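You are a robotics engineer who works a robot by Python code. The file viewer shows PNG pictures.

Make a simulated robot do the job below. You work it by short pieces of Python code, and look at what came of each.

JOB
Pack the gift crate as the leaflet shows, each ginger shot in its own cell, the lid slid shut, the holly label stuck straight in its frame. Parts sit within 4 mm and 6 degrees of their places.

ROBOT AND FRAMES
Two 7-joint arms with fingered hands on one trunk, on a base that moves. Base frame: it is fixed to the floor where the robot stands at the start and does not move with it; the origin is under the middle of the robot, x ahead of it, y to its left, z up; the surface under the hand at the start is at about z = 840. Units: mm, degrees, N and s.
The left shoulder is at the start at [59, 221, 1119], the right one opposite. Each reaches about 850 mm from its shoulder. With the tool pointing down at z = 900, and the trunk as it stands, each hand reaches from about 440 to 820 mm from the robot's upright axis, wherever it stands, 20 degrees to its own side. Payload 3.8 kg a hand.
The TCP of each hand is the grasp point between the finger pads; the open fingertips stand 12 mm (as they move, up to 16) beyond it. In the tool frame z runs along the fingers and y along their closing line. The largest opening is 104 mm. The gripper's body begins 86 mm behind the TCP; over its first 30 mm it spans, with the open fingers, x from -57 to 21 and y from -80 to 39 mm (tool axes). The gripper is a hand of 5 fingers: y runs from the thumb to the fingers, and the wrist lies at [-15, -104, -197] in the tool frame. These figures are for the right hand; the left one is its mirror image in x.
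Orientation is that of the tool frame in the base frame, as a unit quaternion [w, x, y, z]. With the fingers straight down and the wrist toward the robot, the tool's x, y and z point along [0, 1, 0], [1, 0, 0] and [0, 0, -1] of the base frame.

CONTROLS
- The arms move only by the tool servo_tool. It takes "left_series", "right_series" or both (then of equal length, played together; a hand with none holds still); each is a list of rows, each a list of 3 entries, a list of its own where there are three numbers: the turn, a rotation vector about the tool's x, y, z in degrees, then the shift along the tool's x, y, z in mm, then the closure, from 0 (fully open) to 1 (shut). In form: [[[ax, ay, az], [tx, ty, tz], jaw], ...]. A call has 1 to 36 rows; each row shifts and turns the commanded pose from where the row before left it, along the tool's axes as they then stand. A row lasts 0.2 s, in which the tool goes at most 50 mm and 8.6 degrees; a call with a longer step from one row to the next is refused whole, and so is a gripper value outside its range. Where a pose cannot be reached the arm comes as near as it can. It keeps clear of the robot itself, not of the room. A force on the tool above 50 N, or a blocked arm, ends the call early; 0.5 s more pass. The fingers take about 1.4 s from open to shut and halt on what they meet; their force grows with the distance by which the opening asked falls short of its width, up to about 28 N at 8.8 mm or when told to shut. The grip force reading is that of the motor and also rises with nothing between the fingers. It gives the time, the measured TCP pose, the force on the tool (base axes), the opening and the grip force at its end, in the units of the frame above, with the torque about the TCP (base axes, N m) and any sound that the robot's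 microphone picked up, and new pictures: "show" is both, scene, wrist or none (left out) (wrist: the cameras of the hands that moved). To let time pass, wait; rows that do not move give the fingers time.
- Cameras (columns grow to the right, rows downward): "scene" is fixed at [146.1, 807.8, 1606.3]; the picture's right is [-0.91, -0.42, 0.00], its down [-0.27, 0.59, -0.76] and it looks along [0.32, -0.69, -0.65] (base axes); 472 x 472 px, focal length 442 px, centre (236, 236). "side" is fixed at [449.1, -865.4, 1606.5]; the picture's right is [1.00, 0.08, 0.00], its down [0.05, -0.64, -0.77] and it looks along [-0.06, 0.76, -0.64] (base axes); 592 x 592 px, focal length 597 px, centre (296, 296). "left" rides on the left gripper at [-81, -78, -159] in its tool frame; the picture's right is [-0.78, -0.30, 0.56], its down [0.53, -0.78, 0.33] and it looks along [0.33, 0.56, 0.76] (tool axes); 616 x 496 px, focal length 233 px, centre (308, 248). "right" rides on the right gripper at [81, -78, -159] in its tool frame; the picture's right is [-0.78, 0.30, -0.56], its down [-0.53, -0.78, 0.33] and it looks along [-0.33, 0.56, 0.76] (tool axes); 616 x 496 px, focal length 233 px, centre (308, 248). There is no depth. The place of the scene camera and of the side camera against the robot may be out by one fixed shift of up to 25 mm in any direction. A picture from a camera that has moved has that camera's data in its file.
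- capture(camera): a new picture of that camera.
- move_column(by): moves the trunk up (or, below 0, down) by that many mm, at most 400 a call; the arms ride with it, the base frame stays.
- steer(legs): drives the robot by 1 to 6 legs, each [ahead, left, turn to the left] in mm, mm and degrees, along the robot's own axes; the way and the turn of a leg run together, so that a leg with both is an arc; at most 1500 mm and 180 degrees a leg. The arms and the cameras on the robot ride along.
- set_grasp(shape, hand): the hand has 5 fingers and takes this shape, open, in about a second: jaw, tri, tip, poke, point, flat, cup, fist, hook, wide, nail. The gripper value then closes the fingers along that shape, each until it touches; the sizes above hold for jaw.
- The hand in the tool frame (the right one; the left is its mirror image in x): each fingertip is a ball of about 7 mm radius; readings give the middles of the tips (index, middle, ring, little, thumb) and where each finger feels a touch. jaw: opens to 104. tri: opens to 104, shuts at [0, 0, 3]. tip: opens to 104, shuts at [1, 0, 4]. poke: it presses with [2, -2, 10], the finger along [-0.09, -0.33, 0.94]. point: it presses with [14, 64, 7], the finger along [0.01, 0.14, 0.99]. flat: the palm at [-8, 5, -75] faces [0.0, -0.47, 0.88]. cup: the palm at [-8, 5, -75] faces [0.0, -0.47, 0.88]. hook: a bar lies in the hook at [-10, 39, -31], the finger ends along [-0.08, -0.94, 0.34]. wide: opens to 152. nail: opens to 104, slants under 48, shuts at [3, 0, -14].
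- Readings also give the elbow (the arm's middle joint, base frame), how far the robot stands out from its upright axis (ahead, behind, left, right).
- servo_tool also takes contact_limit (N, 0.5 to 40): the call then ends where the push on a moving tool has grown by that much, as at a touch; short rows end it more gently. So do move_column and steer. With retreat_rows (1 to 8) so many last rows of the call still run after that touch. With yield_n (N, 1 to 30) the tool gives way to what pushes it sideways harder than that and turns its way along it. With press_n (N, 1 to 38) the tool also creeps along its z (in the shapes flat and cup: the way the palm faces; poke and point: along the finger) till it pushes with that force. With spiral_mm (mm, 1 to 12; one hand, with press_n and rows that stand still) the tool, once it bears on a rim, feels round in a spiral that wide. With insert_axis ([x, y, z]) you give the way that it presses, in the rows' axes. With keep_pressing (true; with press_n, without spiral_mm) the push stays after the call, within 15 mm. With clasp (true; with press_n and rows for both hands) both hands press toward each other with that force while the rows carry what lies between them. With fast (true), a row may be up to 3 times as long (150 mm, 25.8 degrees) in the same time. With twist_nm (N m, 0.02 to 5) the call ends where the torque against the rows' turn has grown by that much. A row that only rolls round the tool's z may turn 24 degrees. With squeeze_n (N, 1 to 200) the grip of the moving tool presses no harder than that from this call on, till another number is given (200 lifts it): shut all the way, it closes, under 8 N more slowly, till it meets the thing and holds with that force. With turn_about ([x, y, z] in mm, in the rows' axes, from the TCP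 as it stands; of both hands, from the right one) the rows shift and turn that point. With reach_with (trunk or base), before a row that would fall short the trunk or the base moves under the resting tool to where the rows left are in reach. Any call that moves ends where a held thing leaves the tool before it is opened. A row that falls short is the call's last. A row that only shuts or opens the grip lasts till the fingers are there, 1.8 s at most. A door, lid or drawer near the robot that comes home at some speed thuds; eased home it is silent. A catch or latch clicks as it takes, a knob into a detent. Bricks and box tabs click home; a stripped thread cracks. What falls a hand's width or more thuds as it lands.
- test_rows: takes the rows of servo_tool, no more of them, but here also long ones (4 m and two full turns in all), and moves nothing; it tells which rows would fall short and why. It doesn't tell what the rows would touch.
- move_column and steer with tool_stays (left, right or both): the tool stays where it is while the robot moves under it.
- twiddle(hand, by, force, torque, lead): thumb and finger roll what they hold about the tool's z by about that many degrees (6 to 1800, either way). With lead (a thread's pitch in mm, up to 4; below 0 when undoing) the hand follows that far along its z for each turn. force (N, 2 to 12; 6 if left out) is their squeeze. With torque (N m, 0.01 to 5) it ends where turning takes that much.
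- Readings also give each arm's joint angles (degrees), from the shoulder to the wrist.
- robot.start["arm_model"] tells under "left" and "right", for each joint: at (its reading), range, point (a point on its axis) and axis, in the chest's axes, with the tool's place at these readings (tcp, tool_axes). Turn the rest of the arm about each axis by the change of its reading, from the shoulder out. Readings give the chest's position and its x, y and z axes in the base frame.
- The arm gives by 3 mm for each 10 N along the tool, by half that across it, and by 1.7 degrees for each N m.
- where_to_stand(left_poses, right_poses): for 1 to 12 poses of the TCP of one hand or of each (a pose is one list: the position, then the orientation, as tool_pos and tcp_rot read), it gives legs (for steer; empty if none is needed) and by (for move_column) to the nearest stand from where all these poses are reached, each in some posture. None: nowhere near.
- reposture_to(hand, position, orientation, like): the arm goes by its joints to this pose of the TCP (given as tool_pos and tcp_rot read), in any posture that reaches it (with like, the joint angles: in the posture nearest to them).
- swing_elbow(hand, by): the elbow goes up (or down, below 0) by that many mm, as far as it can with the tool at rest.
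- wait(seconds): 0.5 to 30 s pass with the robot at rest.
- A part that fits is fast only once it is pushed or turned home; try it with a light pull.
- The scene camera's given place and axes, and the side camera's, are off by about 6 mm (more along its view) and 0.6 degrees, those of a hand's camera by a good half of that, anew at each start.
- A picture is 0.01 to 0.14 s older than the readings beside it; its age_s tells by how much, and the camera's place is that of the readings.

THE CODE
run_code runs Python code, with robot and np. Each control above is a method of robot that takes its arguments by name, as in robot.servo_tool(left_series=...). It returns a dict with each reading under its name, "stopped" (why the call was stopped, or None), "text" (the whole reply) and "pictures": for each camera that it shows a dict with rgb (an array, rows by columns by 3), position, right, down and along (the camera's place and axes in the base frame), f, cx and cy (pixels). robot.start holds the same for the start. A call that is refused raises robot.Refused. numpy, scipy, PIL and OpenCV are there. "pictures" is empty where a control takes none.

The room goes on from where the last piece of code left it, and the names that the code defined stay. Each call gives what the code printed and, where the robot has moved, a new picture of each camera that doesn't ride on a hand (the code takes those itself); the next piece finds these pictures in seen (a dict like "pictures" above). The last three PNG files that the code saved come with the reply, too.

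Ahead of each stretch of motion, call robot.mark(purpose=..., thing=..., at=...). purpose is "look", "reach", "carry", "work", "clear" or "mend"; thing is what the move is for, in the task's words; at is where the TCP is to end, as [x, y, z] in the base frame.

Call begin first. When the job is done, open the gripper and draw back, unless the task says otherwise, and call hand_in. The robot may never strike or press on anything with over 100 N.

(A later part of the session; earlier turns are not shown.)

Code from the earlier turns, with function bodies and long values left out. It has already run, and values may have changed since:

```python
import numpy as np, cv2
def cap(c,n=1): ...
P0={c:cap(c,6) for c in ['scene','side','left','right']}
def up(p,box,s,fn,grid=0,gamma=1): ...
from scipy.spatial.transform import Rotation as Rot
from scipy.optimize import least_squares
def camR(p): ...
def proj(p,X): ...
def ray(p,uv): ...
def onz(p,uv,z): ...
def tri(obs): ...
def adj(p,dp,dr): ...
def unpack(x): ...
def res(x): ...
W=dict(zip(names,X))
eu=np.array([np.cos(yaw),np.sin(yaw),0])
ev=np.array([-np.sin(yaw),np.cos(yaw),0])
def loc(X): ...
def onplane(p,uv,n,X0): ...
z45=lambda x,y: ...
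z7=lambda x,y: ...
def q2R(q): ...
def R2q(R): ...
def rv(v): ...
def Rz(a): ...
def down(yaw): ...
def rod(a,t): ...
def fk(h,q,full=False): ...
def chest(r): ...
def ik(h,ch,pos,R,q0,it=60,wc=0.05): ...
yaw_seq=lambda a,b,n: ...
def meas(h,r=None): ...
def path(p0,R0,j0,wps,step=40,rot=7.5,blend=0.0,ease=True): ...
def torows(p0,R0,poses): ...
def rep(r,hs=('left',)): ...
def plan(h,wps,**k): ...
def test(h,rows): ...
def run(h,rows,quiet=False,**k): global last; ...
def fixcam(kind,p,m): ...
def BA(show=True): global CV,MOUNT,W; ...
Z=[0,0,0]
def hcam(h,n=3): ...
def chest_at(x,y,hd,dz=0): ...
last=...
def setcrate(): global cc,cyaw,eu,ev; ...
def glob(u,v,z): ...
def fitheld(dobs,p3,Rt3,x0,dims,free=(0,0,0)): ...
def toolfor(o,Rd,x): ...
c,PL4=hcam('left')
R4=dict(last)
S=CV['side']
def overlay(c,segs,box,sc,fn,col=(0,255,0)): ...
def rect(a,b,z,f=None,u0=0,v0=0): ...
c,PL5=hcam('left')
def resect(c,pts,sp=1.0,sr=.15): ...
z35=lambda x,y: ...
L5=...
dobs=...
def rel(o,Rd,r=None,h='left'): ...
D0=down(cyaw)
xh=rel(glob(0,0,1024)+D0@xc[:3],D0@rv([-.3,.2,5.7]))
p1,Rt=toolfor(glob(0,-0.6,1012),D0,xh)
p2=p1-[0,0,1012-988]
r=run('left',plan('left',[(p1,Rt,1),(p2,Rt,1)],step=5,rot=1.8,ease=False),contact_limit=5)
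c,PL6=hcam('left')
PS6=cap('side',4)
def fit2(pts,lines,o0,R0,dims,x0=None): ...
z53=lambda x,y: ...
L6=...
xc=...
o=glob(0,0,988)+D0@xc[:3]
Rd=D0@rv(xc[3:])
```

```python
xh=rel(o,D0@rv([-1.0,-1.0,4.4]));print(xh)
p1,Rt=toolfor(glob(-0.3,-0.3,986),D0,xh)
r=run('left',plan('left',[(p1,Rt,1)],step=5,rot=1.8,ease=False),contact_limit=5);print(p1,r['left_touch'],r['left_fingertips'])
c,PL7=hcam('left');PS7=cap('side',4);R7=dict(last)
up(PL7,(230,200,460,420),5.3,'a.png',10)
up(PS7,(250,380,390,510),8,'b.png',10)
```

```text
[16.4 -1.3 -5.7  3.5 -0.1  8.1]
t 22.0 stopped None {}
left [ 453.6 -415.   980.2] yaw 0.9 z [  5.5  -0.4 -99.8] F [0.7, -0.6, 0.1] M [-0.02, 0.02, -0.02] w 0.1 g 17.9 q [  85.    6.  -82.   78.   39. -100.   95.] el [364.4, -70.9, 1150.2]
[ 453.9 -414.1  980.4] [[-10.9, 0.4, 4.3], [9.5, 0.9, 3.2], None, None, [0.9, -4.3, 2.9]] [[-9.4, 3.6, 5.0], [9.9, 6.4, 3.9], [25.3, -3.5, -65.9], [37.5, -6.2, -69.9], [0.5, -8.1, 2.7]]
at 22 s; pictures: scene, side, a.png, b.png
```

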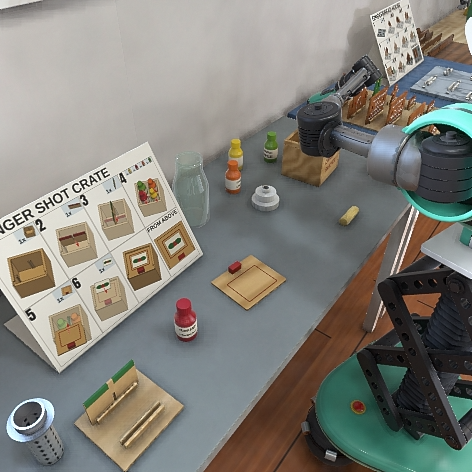

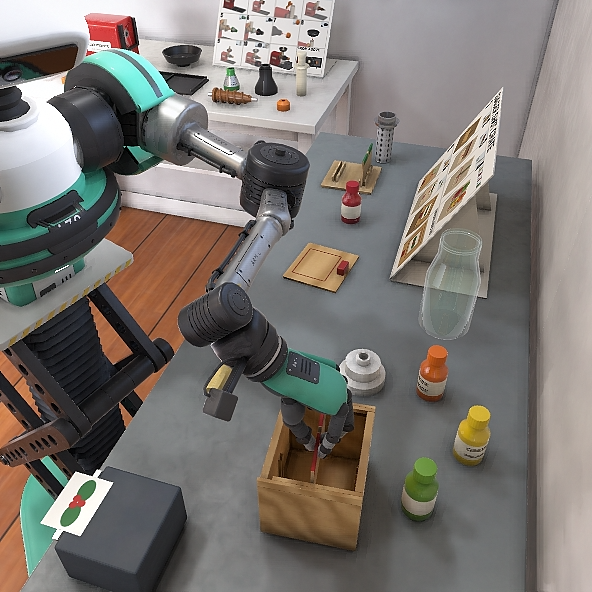

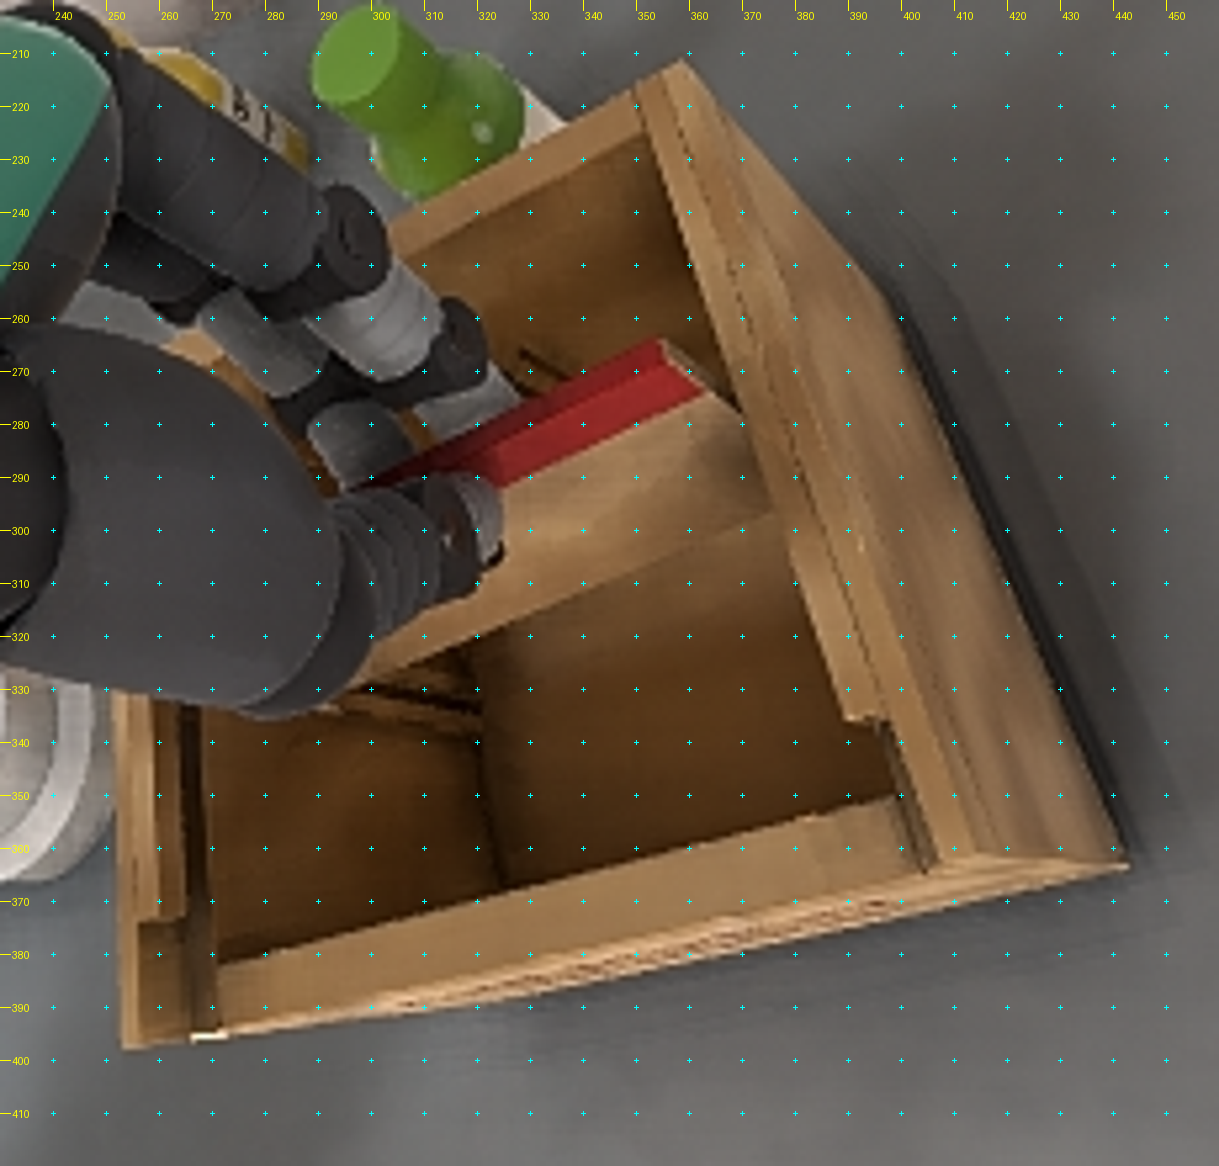

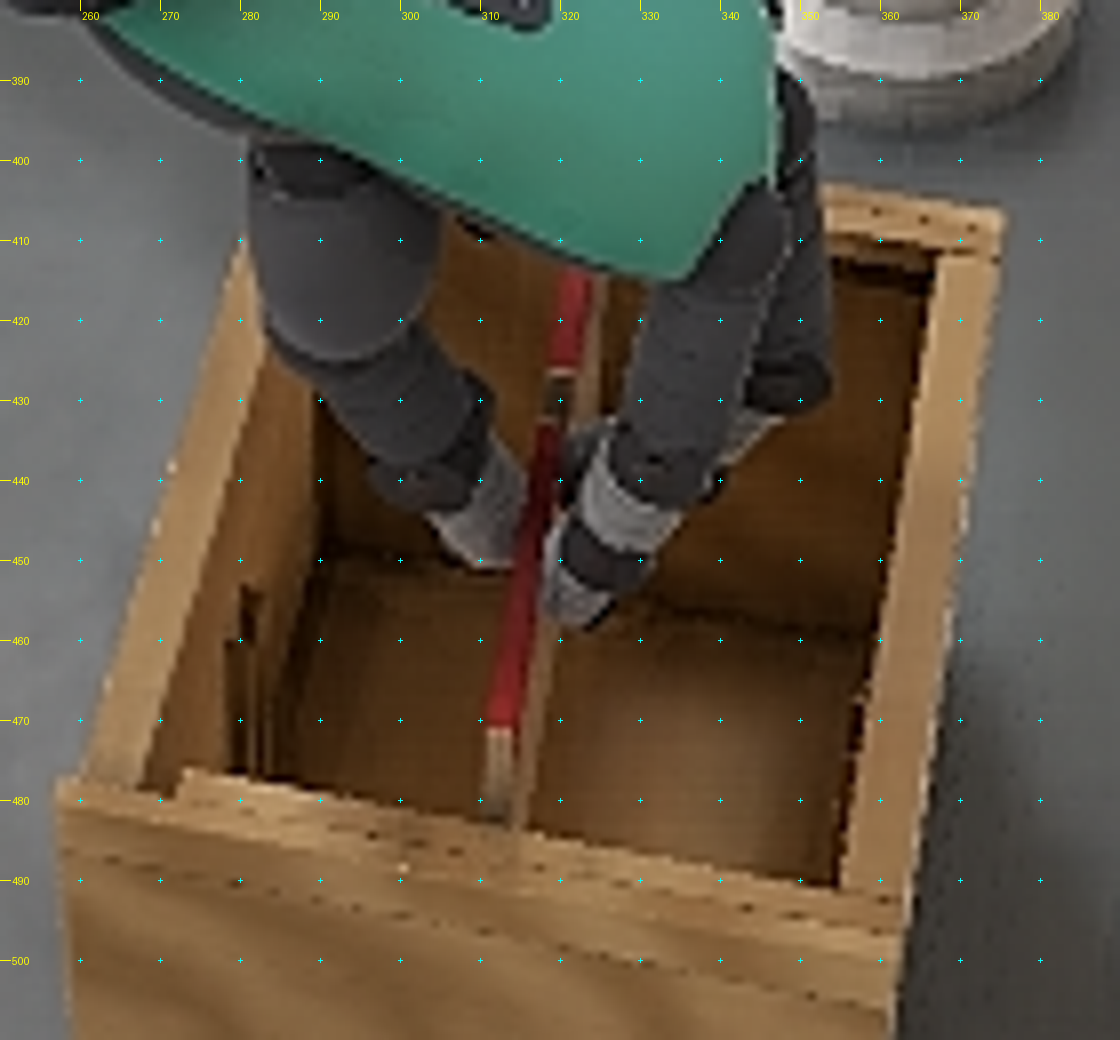

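```python
L7=fixcam('left',PL7,MOUNT['left'])
L7=resect(L7,[(W['cBR'],z53(683,57)),(W['cFL'],z53(122,1050)),(W['cFRb'],z53(1130,866)),(W['cBRi'],z53(647,132)),(W['lipRi'],z53(846,720)),(W['lipLi'],z53(159,920))])
xc=fit2([(L7,(-1,1,0),(354.8,263.6)),(S,(-1,-1,0),(310.5,470.7)),(S,(-1,1,0),(314.5,471)),(S,(0,0,0),(319.5,429.6))],
[(L7,(-1,1,0),(1,1,0),(300,290.7)),(L7,(-1,-1,1),(1,-1,1),(376,296.5)),(L7,(-1,-1,1),(1,-1,1),(301,328.3)),(S,(-1,0,0),(1,0,0),(322.2,413.5)),(S,(-1,1,1),(1,1,1),(316,483)),(S,(-1,1,1),(1,1,1),(318.8,461)),(S,(-1,1,1),(1,1,1),(325.3,423)),(S,(-1,-1,0),(-1,-1,1),(310,481))],glob(0,0,988),D0,(122.4,4.1,68))
o=glob(0,0,988)+D0@xc[:3];Rd=D0@rv(xc[3:])
for k in [(-1,0,1),(1,0,1),(-1,0,0),(1,0,0)]: print(k,loc(o+Rd@(np.array(k)*[61.2,2,68])))
```

```text
resect [-1.48, -0.04, -0.38, 0.0, -0.01, -0.03] [-0.6  0.2 -0.8 -0.  -0.1 -0.3 -0.  -0.1  0.9  1.3  1.  -0.3]
pose [-0.3 -0.8  1.5  0.7 -0.5 -2.7] res [-0.  -0.1  0.3 -0.1 -0.3  0.1  0.  -0.   0.3 -0.  -0.2 -0.   0.5 -0.2  0.1  0.2]
(-1, 0, 1) [  1.2 -62.  919. ]
(1, 0, 1) [ -4.6  60.3 918. ]
(-1, 0, 0) [  2.1 -61.4 987. ]
(1, 0, 0) [ -3.7  60.9 986. ]
at 22 s; pictures: none, as the robot has not moved
```

```python
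xh=rel(o,D0@rv([.6,-.3,-1.9]))
p1,Rt=toolfor(glob(0.1,-0.3,983),D0,xh);p2=p1-[0,0,983-912]
r=run('left',plan('left',[(p1,Rt,1),(p2,Rt,1)],step=4,rot=1.0,ease=False),contact_limit=5);print(p2,r['left_touch'])
c,PL8=hcam('left');PS8=cap('side',4);R8=dict(last)
up(PL8,(200,130,500,420),4,'a.png',10)
up(PS8,(250,380,390,510),8,'b.png',10)
```

```text
t 23.4 stopped stopped in row 4 (left hand): the force on the tool changed by as much as was asked; the commanded pose now lies on the row's line, as far along as the tool got {}
left [ 454.3 -414.1  976.5] yaw -1.0 z [  6.5  -0.3 -99.8] F [0.0, -1.4, 0.5] M [-0.04, -0.03, -0.01] w 0.1 g 18.0 q [ 85.   6. -82.  78.  38. -99.  94.] el [364.3, -69.0, 1150.7]
[ 454.  -415.2  905.7] [[-6.8, 0.1, 3.8], [10.0, 0.7, 3.1], None, None, [0.3, -3.2, 2.5]]
at 23 s; pictures: scene, side, a.png, b.png
```

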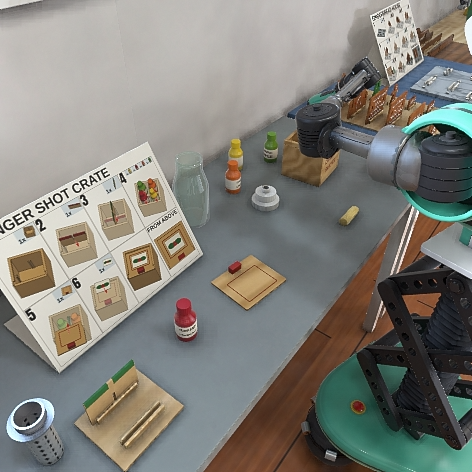

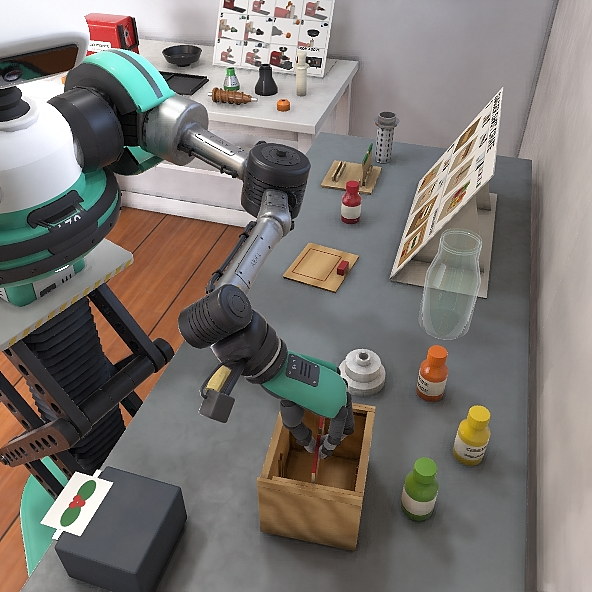

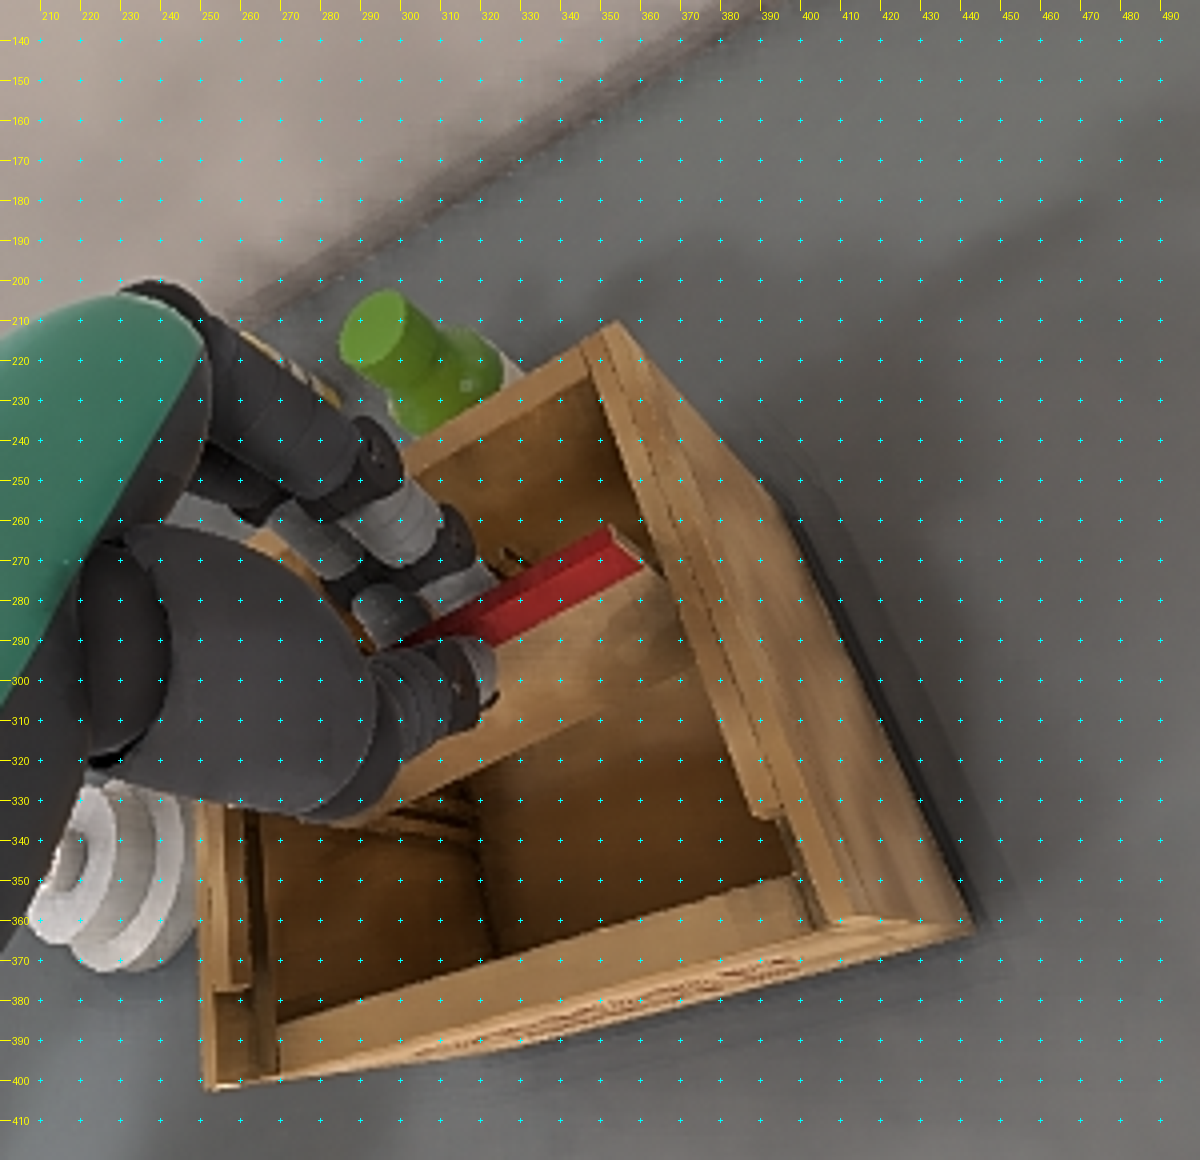

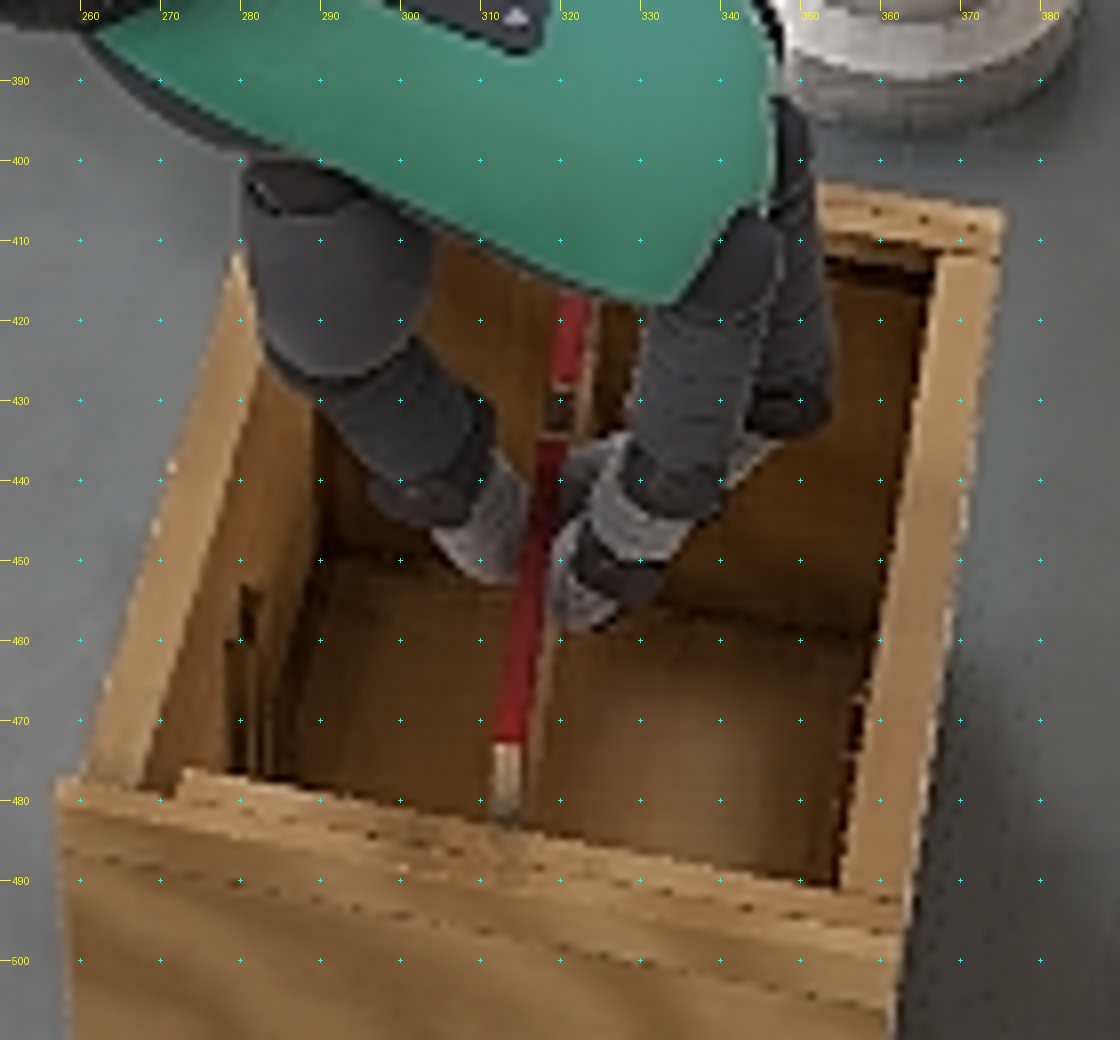

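```python
z4=lambda x,y:(200+x/4,130+y/4)
L8=fixcam('left',PL8,MOUNT['left'])
L8=resect(L8,[(W['cBR'],z4(615,319)),(W['cFL'],z4(205,1092)),(W['cFRb'],z4(975,934)),(W['cBRi'],z4(589,375)),(W['lipRi'],z4(754,818)),(W['lipLi'],z4(231,990))])
xc=fit2([(L8,(-1,1,0),z4(612,524)),(S,(-1,-1,0),(311.6,472.7)),(S,(-1,1,0),(315.4,472.9)),(S,(0,0,0),(319.7,431.6))],
[(L8,(-1,1,0),(1,1,0),z4(400,643)),(L8,(-1,-1,1),(1,-1,1),z4(590,713)),(L8,(-1,-1,1),(1,-1,1),z4(370,815)),(S,(-1,0,0),(1,0,0),(321.7,417)),(S,(-1,1,1),(1,1,1),(316.3,483)),(S,(-1,1,1),(1,1,1),(319,461)),(S,(-1,1,1),(1,1,1),(324.5,423)),(S,(-1,-1,0),(-1,-1,1),(311.3,481))],glob(0,0,988),D0,(122.4,4.1,68))
o=glob(0,0,988)+D0@xc[:3];Rd=D0@rv(xc[3:])
for k in [(-1,0,1),(1,0,1),(-1,0,0),(1,0,0)]: print(k,loc(o+Rd@(np.array(k)*[61.2,2,68])))
print(rel(o,Rd),last['left_fingertips'])
up(PL8,(260,300,340,360),14,'a.png',10,gamma=.6);up(PL4,(295,320,365,370),14,'b.png',10,gamma=.6);up(P0['side'],(305,415,345,465),20,'c.png',10,gamma=.6)
```

```text
resect [0.12, -0.54, -1.15, 0.09, 0.06, -0.05] [-0.4  0.2 -1.3 -0.   0.2 -1.1  0.2  0.1  0.1  0.4  0.9 -0.4]
pose [-0.9 -0.5  3.8  0.6  0.5 -3.6] res [-0.2  0.   0.   0.2 -0.3  0.5 -0.1 -0.4 -0.3  0.   0.7  0.   0.  -0.4 -0.3 -0.1]
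(-1, 0, 1) [  2.5 -61.4 915.7]
(1, 0, 1) [ -5.2  60.7 916.8]
(-1, 0, 0) [  3.3 -62.  983.6]
(1, 0, 0) [ -4.4  60.1 984.8]
[15.7 -2.3 -7.9  4.3  0.6  2.8] [[-6.8, 5.1, 3.9], [10.0, 5.9, 3.1], [25.3, -3.5, -65.9], [37.5, -6.2, -69.9], [0.7, -8.3, 2.3]]
at 23 s; pictures: a.png, b.png, c.png
```

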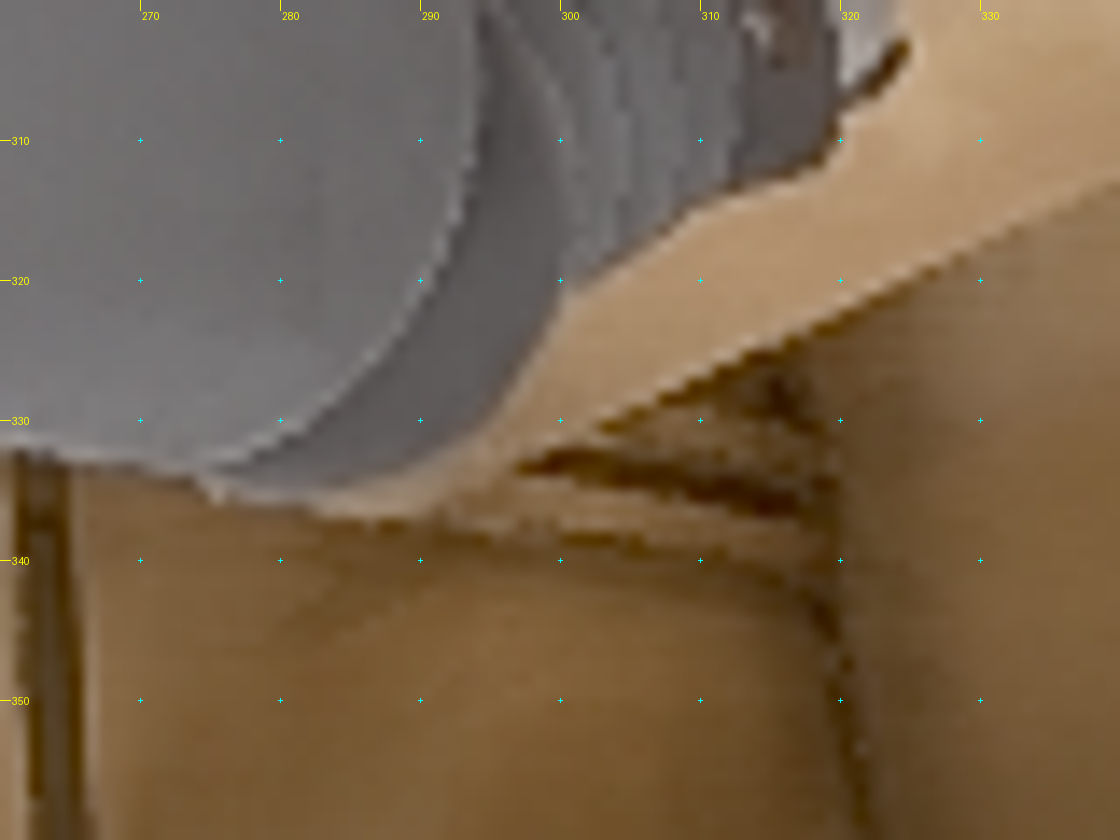

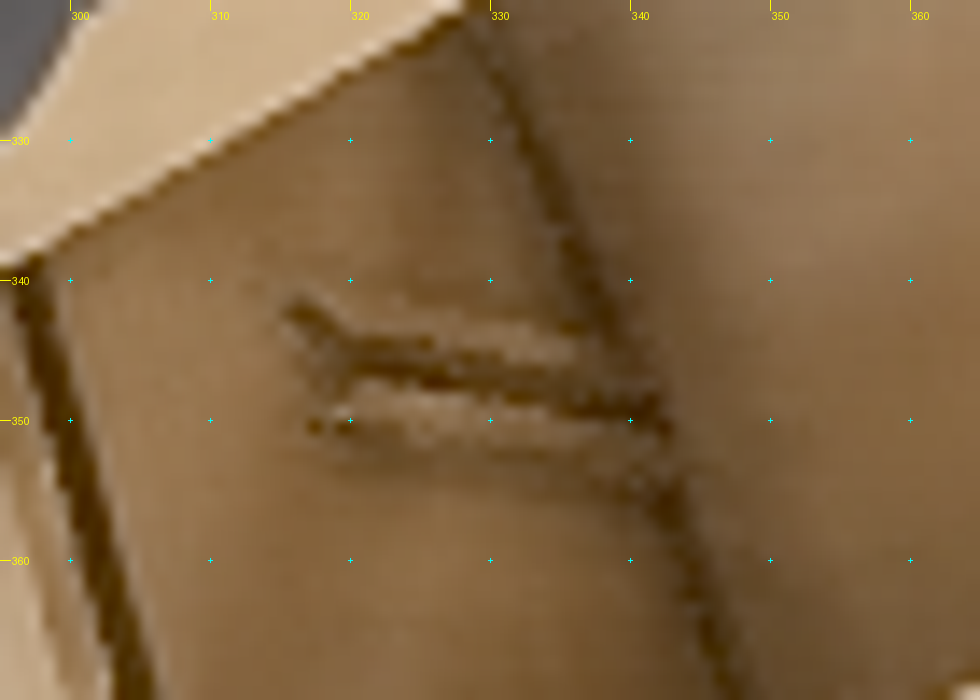

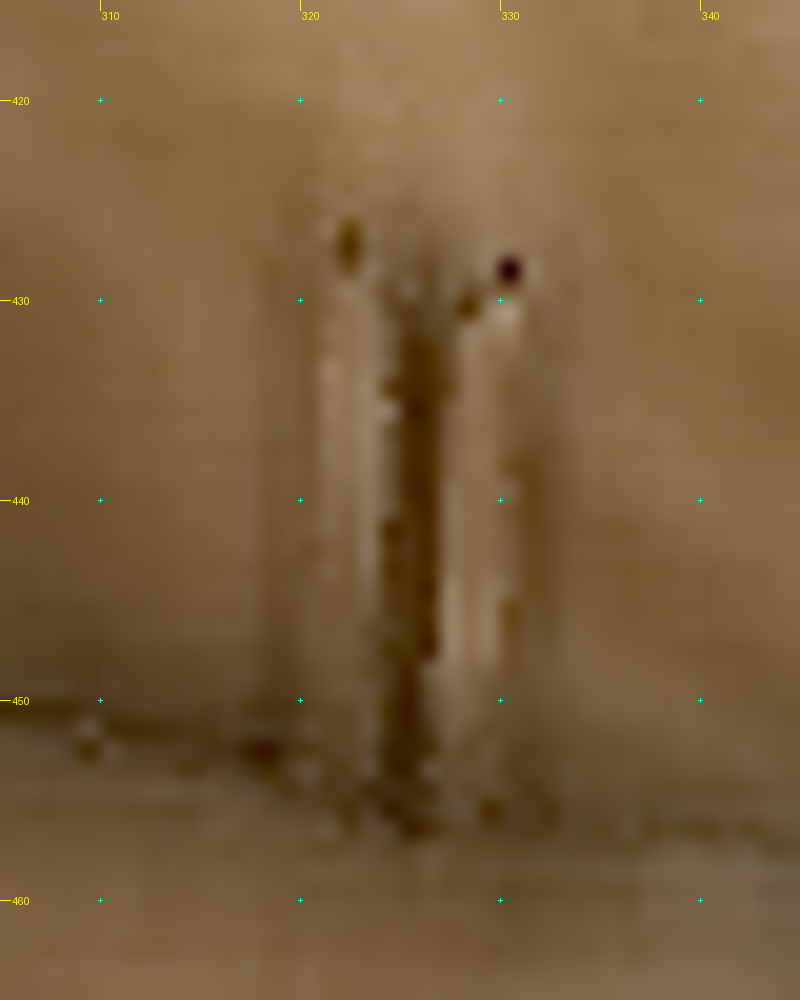

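```python
robot.mark(purpose='mend',thing='red divider',at=[454,-415,906])
xh=rel(o,D0@rv([.5,0,-2.8]))
p,R=meas('left')
p1,Rt=toolfor(glob(0.6,-1.2,986.5),D0,xh)
r=run('left',plan('left',[(p+[0,-.3,2],R,1),(p1,Rt,1)],step=4,rot=1.5,ease=False));print(p1,r['left_touch'],r['left_fingertips'])
c,PL9=hcam('left');PS9=cap('side',4);R9=dict(last)
up(PL9,(200,130,500,420),4,'a.png',10)
up(PS9,(250,380,390,510),8,'b.png',10)
```

```text
t 24.4 stopped None {}
left [ 454.1 -414.3  980.8] yaw -3.7 z [  7.1  -0.2 -99.8] F [0.0, -0.9, 0.1] M [-0.07, 0.02, -0.01] w 0.1 g 18.3 q [ 85.   7. -82.  80.  38. -98.  92.] el [365.7, -65.3, 1151.1]
[ 454.7 -414.6  978.8] [[-7.6, 2.0, 3.7], [9.5, 0.0, 3.1], None, None, [-0.3, -3.9, 2.9]] [[-6.8, 5.1, 3.9], [10.0, 5.9, 3.1], [25.3, -3.5, -65.9], [37.5, -6.2, -69.9], [-0.2, -7.8, 1.8]]
at 24 s; pictures: scene, side, a.png, b.png
```

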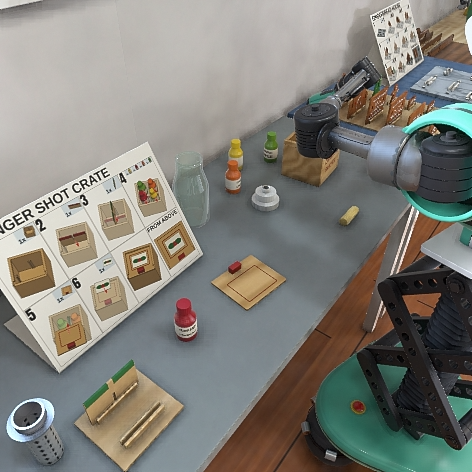

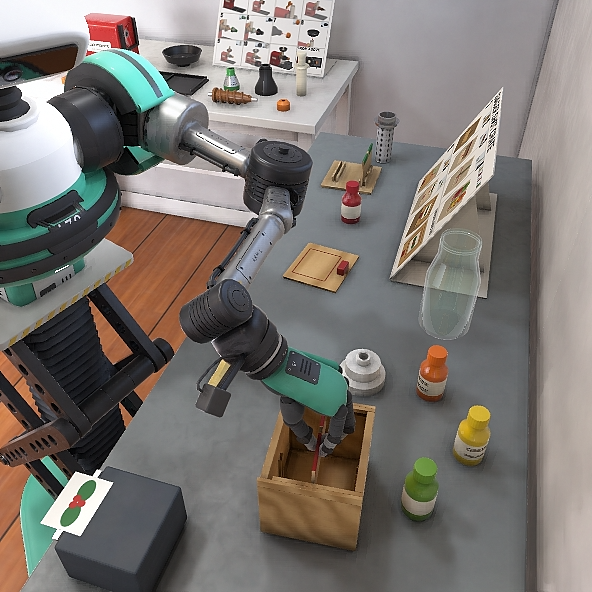

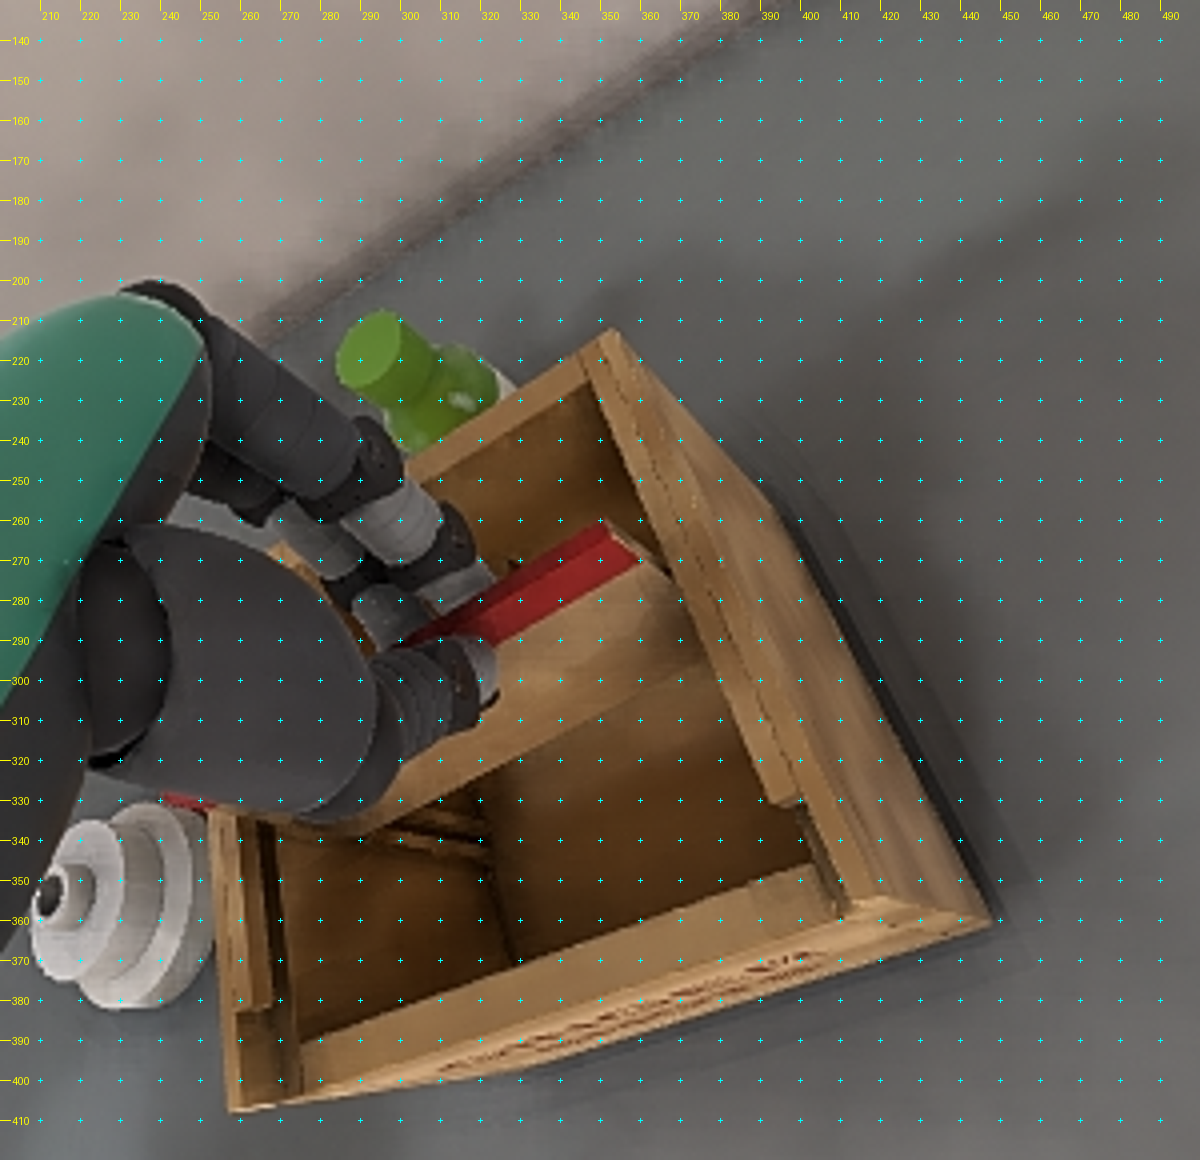

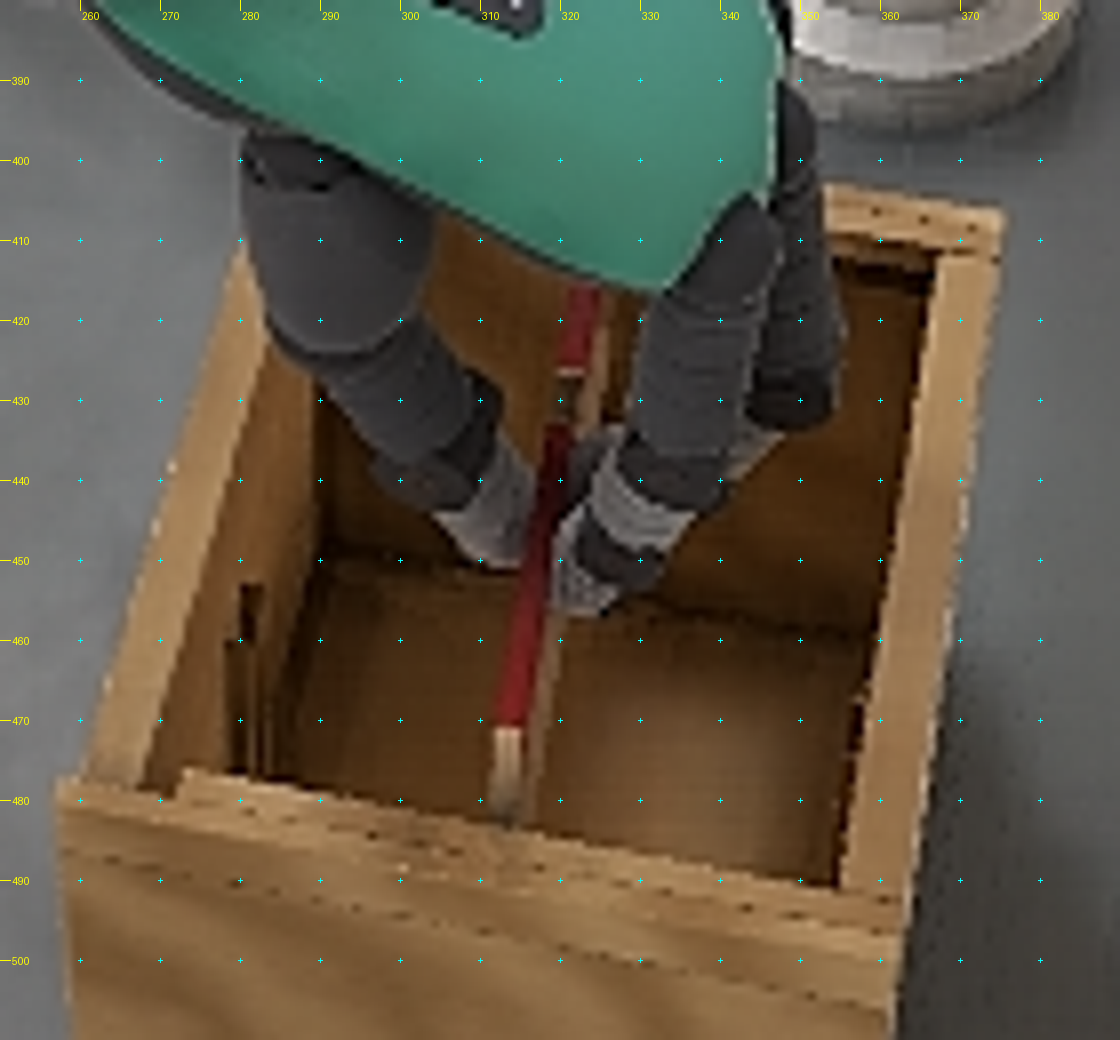

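```python
L9=fixcam('left',PL9,MOUNT['left'])
L9=resect(L9,[(W['cBR'],z4(613,327)),(W['cFL'],z4(229,1113)),(W['cFRb'],z4(993,921)),(W['cBRi'],z4(588,380)),(W['lipRi'],z4(770,805)),(W['lipLi'],z4(252,1011))])
xc=fit2([(L9,(-1,1,0),z4(605,518)),(S,(-1,-1,0),(311.6,470.7)),(S,(-1,1,0),(315.4,470.9)),(S,(0,0,0),(320.7,429.6))],
[(L9,(-1,1,0),(1,1,0),z4(400,643)),(L9,(-1,-1,1),(1,-1,1),z4(590,714)),(L9,(-1,-1,1),(1,-1,1),z4(370,828)),(S,(-1,0,0),(1,0,0),(323.2,416)),(S,(-1,1,1),(1,1,1),(316.5,483)),(S,(-1,1,1),(1,1,1),(319.7,461)),(S,(-1,1,1),(1,1,1),(325.8,423)),(S,(-1,-1,0),(-1,-1,1),(311,481))],glob(0,0,988),D0,(122.4,4.1,68))
o=glob(0,0,988)+D0@xc[:3];Rd=D0@rv(xc[3:])
for k in [(-1,0,1),(1,0,1),(-1,0,0),(1,0,0)]: print(k,loc(o+Rd@(np.array(k)*[61.2,2,68])))
print(rel(o,Rd))
p,R=meas('left')
Rt=Rz(-1.6)@R;p1=p-1.0*ev+0.2*eu;p2=p1.copy();p2[2]=904
robot.mark(purpose='work',thing='red divider',at=p2.tolist())
rows=torows(p,R,[(p1,Rt,1)])+torows(p1,Rt,[(p1-[0,0,d],Rt,1) for d in np.r_[1.5,3.5,6,np.linspace(10,p1[2]-904,14)]])
r=run('left',rows,contact_limit=6);print(r['left_touch'])
c,PL8=hcam('left');PS8=cap('side',4);R8=dict(last)
up(PL8,(200,130,500,420),4,'a.png',10)
up(PS8,(250,380,390,510),8,'b.png',10)
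```

```text
resect [-0.99, -1.16, 0.56, 0.03, 0.01, -0.09] [-1.1 -0.3 -1.2  0.4  0.1 -0.2 -0.   0.1  0.7  0.5  0.9 -0.9]
pose [ 0.2  0.5  1.1  0.8  0.  -2.5] res [ 0.2 -0.   0.2 -0.2 -0.2  0.2 -0.1 -0.3 -0.2  0.3  0.3  0.3  0.1 -0.3 -0.5  0.2]
(-1, 0, 1) [  2.3 -60.9 918.8]
(1, 0, 1) [ -3.1  61.3 919. ]
(-1, 0, 0) [  3.2 -61.  986.8]
(1, 0, 0) [ -2.2  61.3 987. ]
[16.8 -1.8 -6.2  4.8 -0.1  1.1]
t 28.5 stopped stopped in row 18 (left hand): the force on the tool changed by as much as was asked; the commanded pose now lies on the row's line, as far along as the tool got {}
left [ 454.2 -416.5  914. ] yaw -5.0 z [  7.   -0.6 -99.7] F [0.0, 0.0, 1.8] M [-0.04, 0.04, 0.01] w 0.8 g 17.8 q [ 80.   7. -86.  78.  34. -91.  94.] el [361.1, -61.8, 1122.7]
[[-7.0, 0.8, 3.7], [10.6, 1.7, 3.6], None, None, [0.1, -2.8, 2.9]]
at 29 s; pictures: scene, side, a.png, b.png
```

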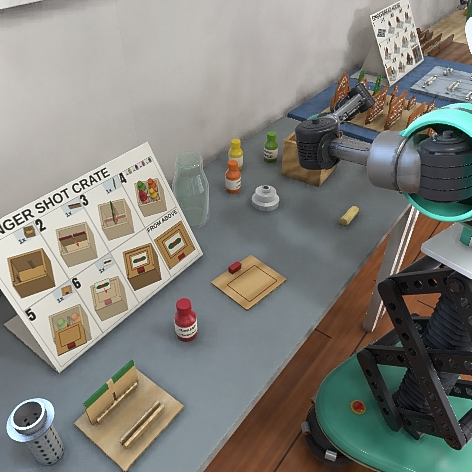

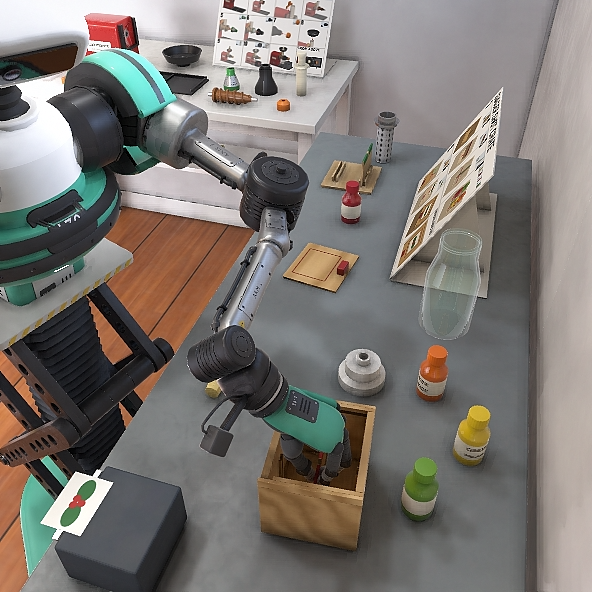

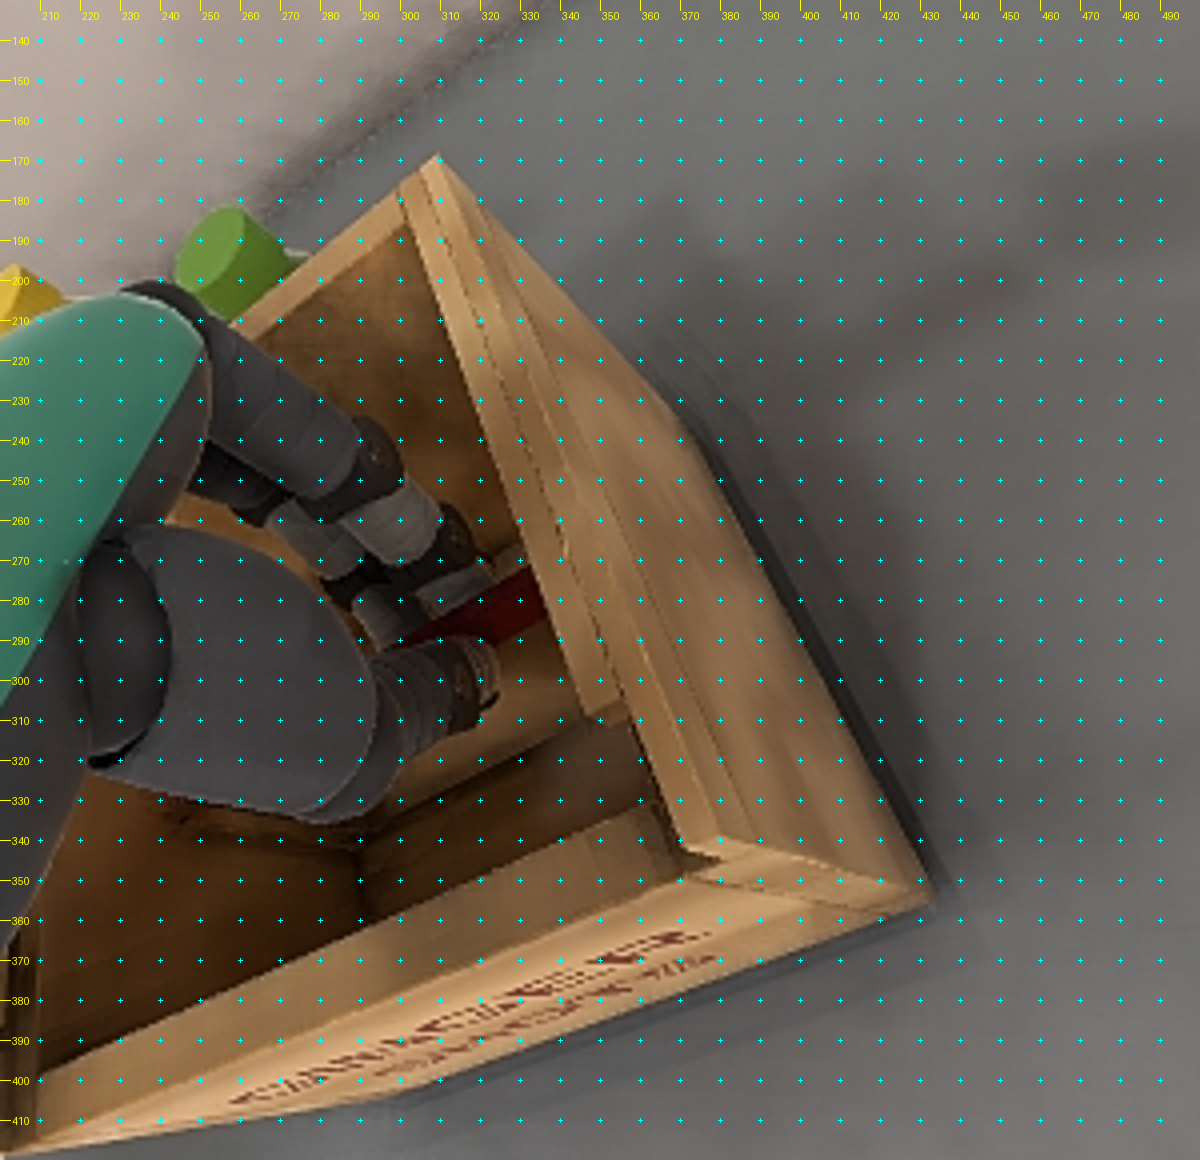

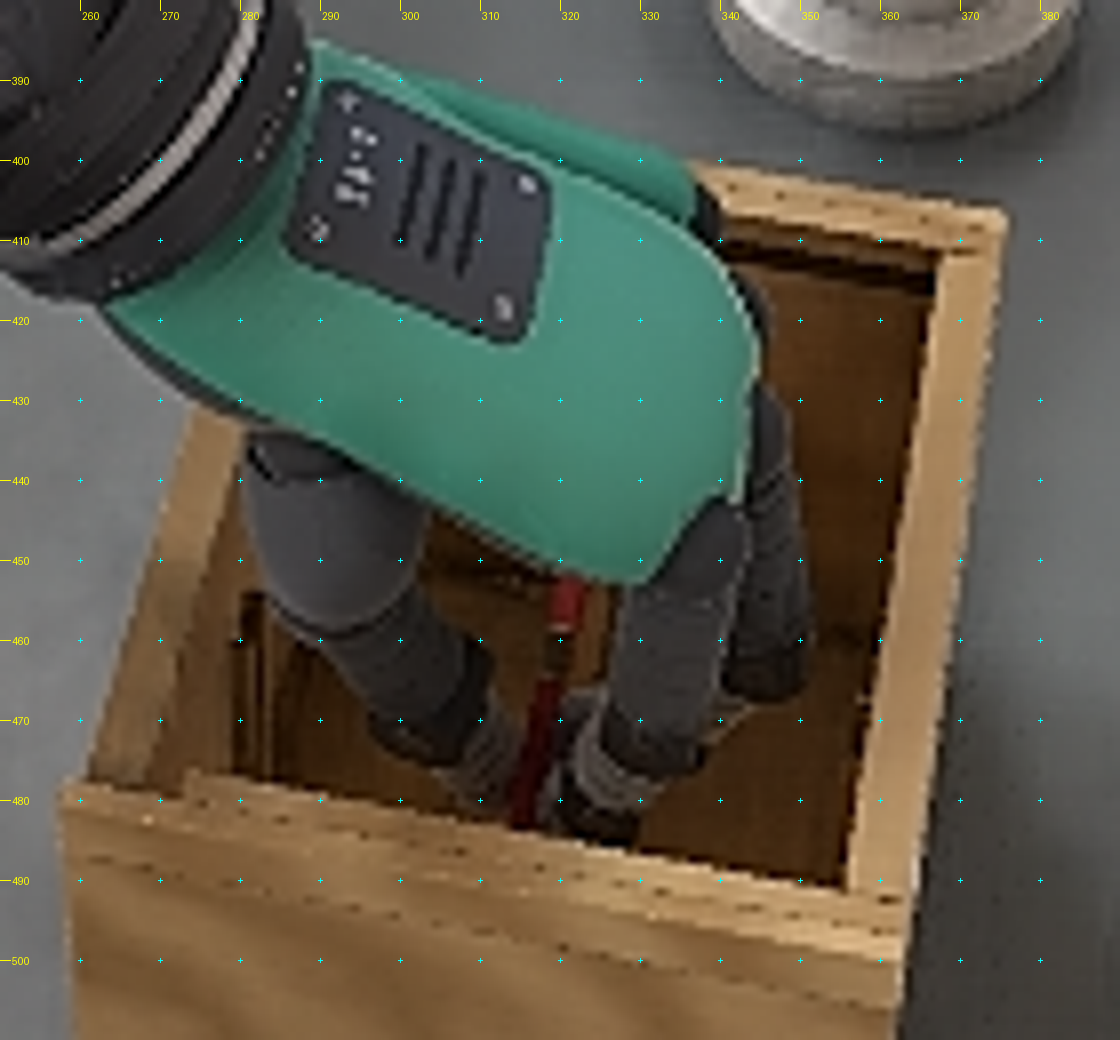

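```python
p,R=meas('left')
r=run('left',[[Z,Z,1.0]]*4,press_n=6,insert_axis=(R.T@[0,0,-1]).tolist());print(r['text'][:300])
c,PL8=hcam('left',5)
up(PL8,(200,250,380,420),7,'a.png',10,gamma=.55)
```

```text
t 29.5 stopped None {}
left [ 454.1 -416.6  913.6] yaw -5.0 z [  7.5  -0.8 -99.7] F [-0.2, 0.4, 6.6] M [-0.03, 0.01, 0.0] w 0.8 g 18.3 q [ 80.   7. -86.  78.  33. -91.  94.] el [360.6, -64.4, 1118.9]
time_s: 29.5
left_tool_pos: [454.1, -416.6, 913.6]
left_tcp_rot: [0.028, 0.737, 0.675, 0.025]
left_wrist_force: [-0.2, 0.4, 6.6]
left_mean force: [-0.72, 0.77, 4.25]
left_moment: [-0.03, 0.01, 0.0]
left_width: 0.8
left_grasp_force: 18.3
left_shape: tri
left_fingertips: [[-6.8, 5.1, 3.9], [10.0, 5.9,
at 30 s; pictures: scene, side, a.png
```

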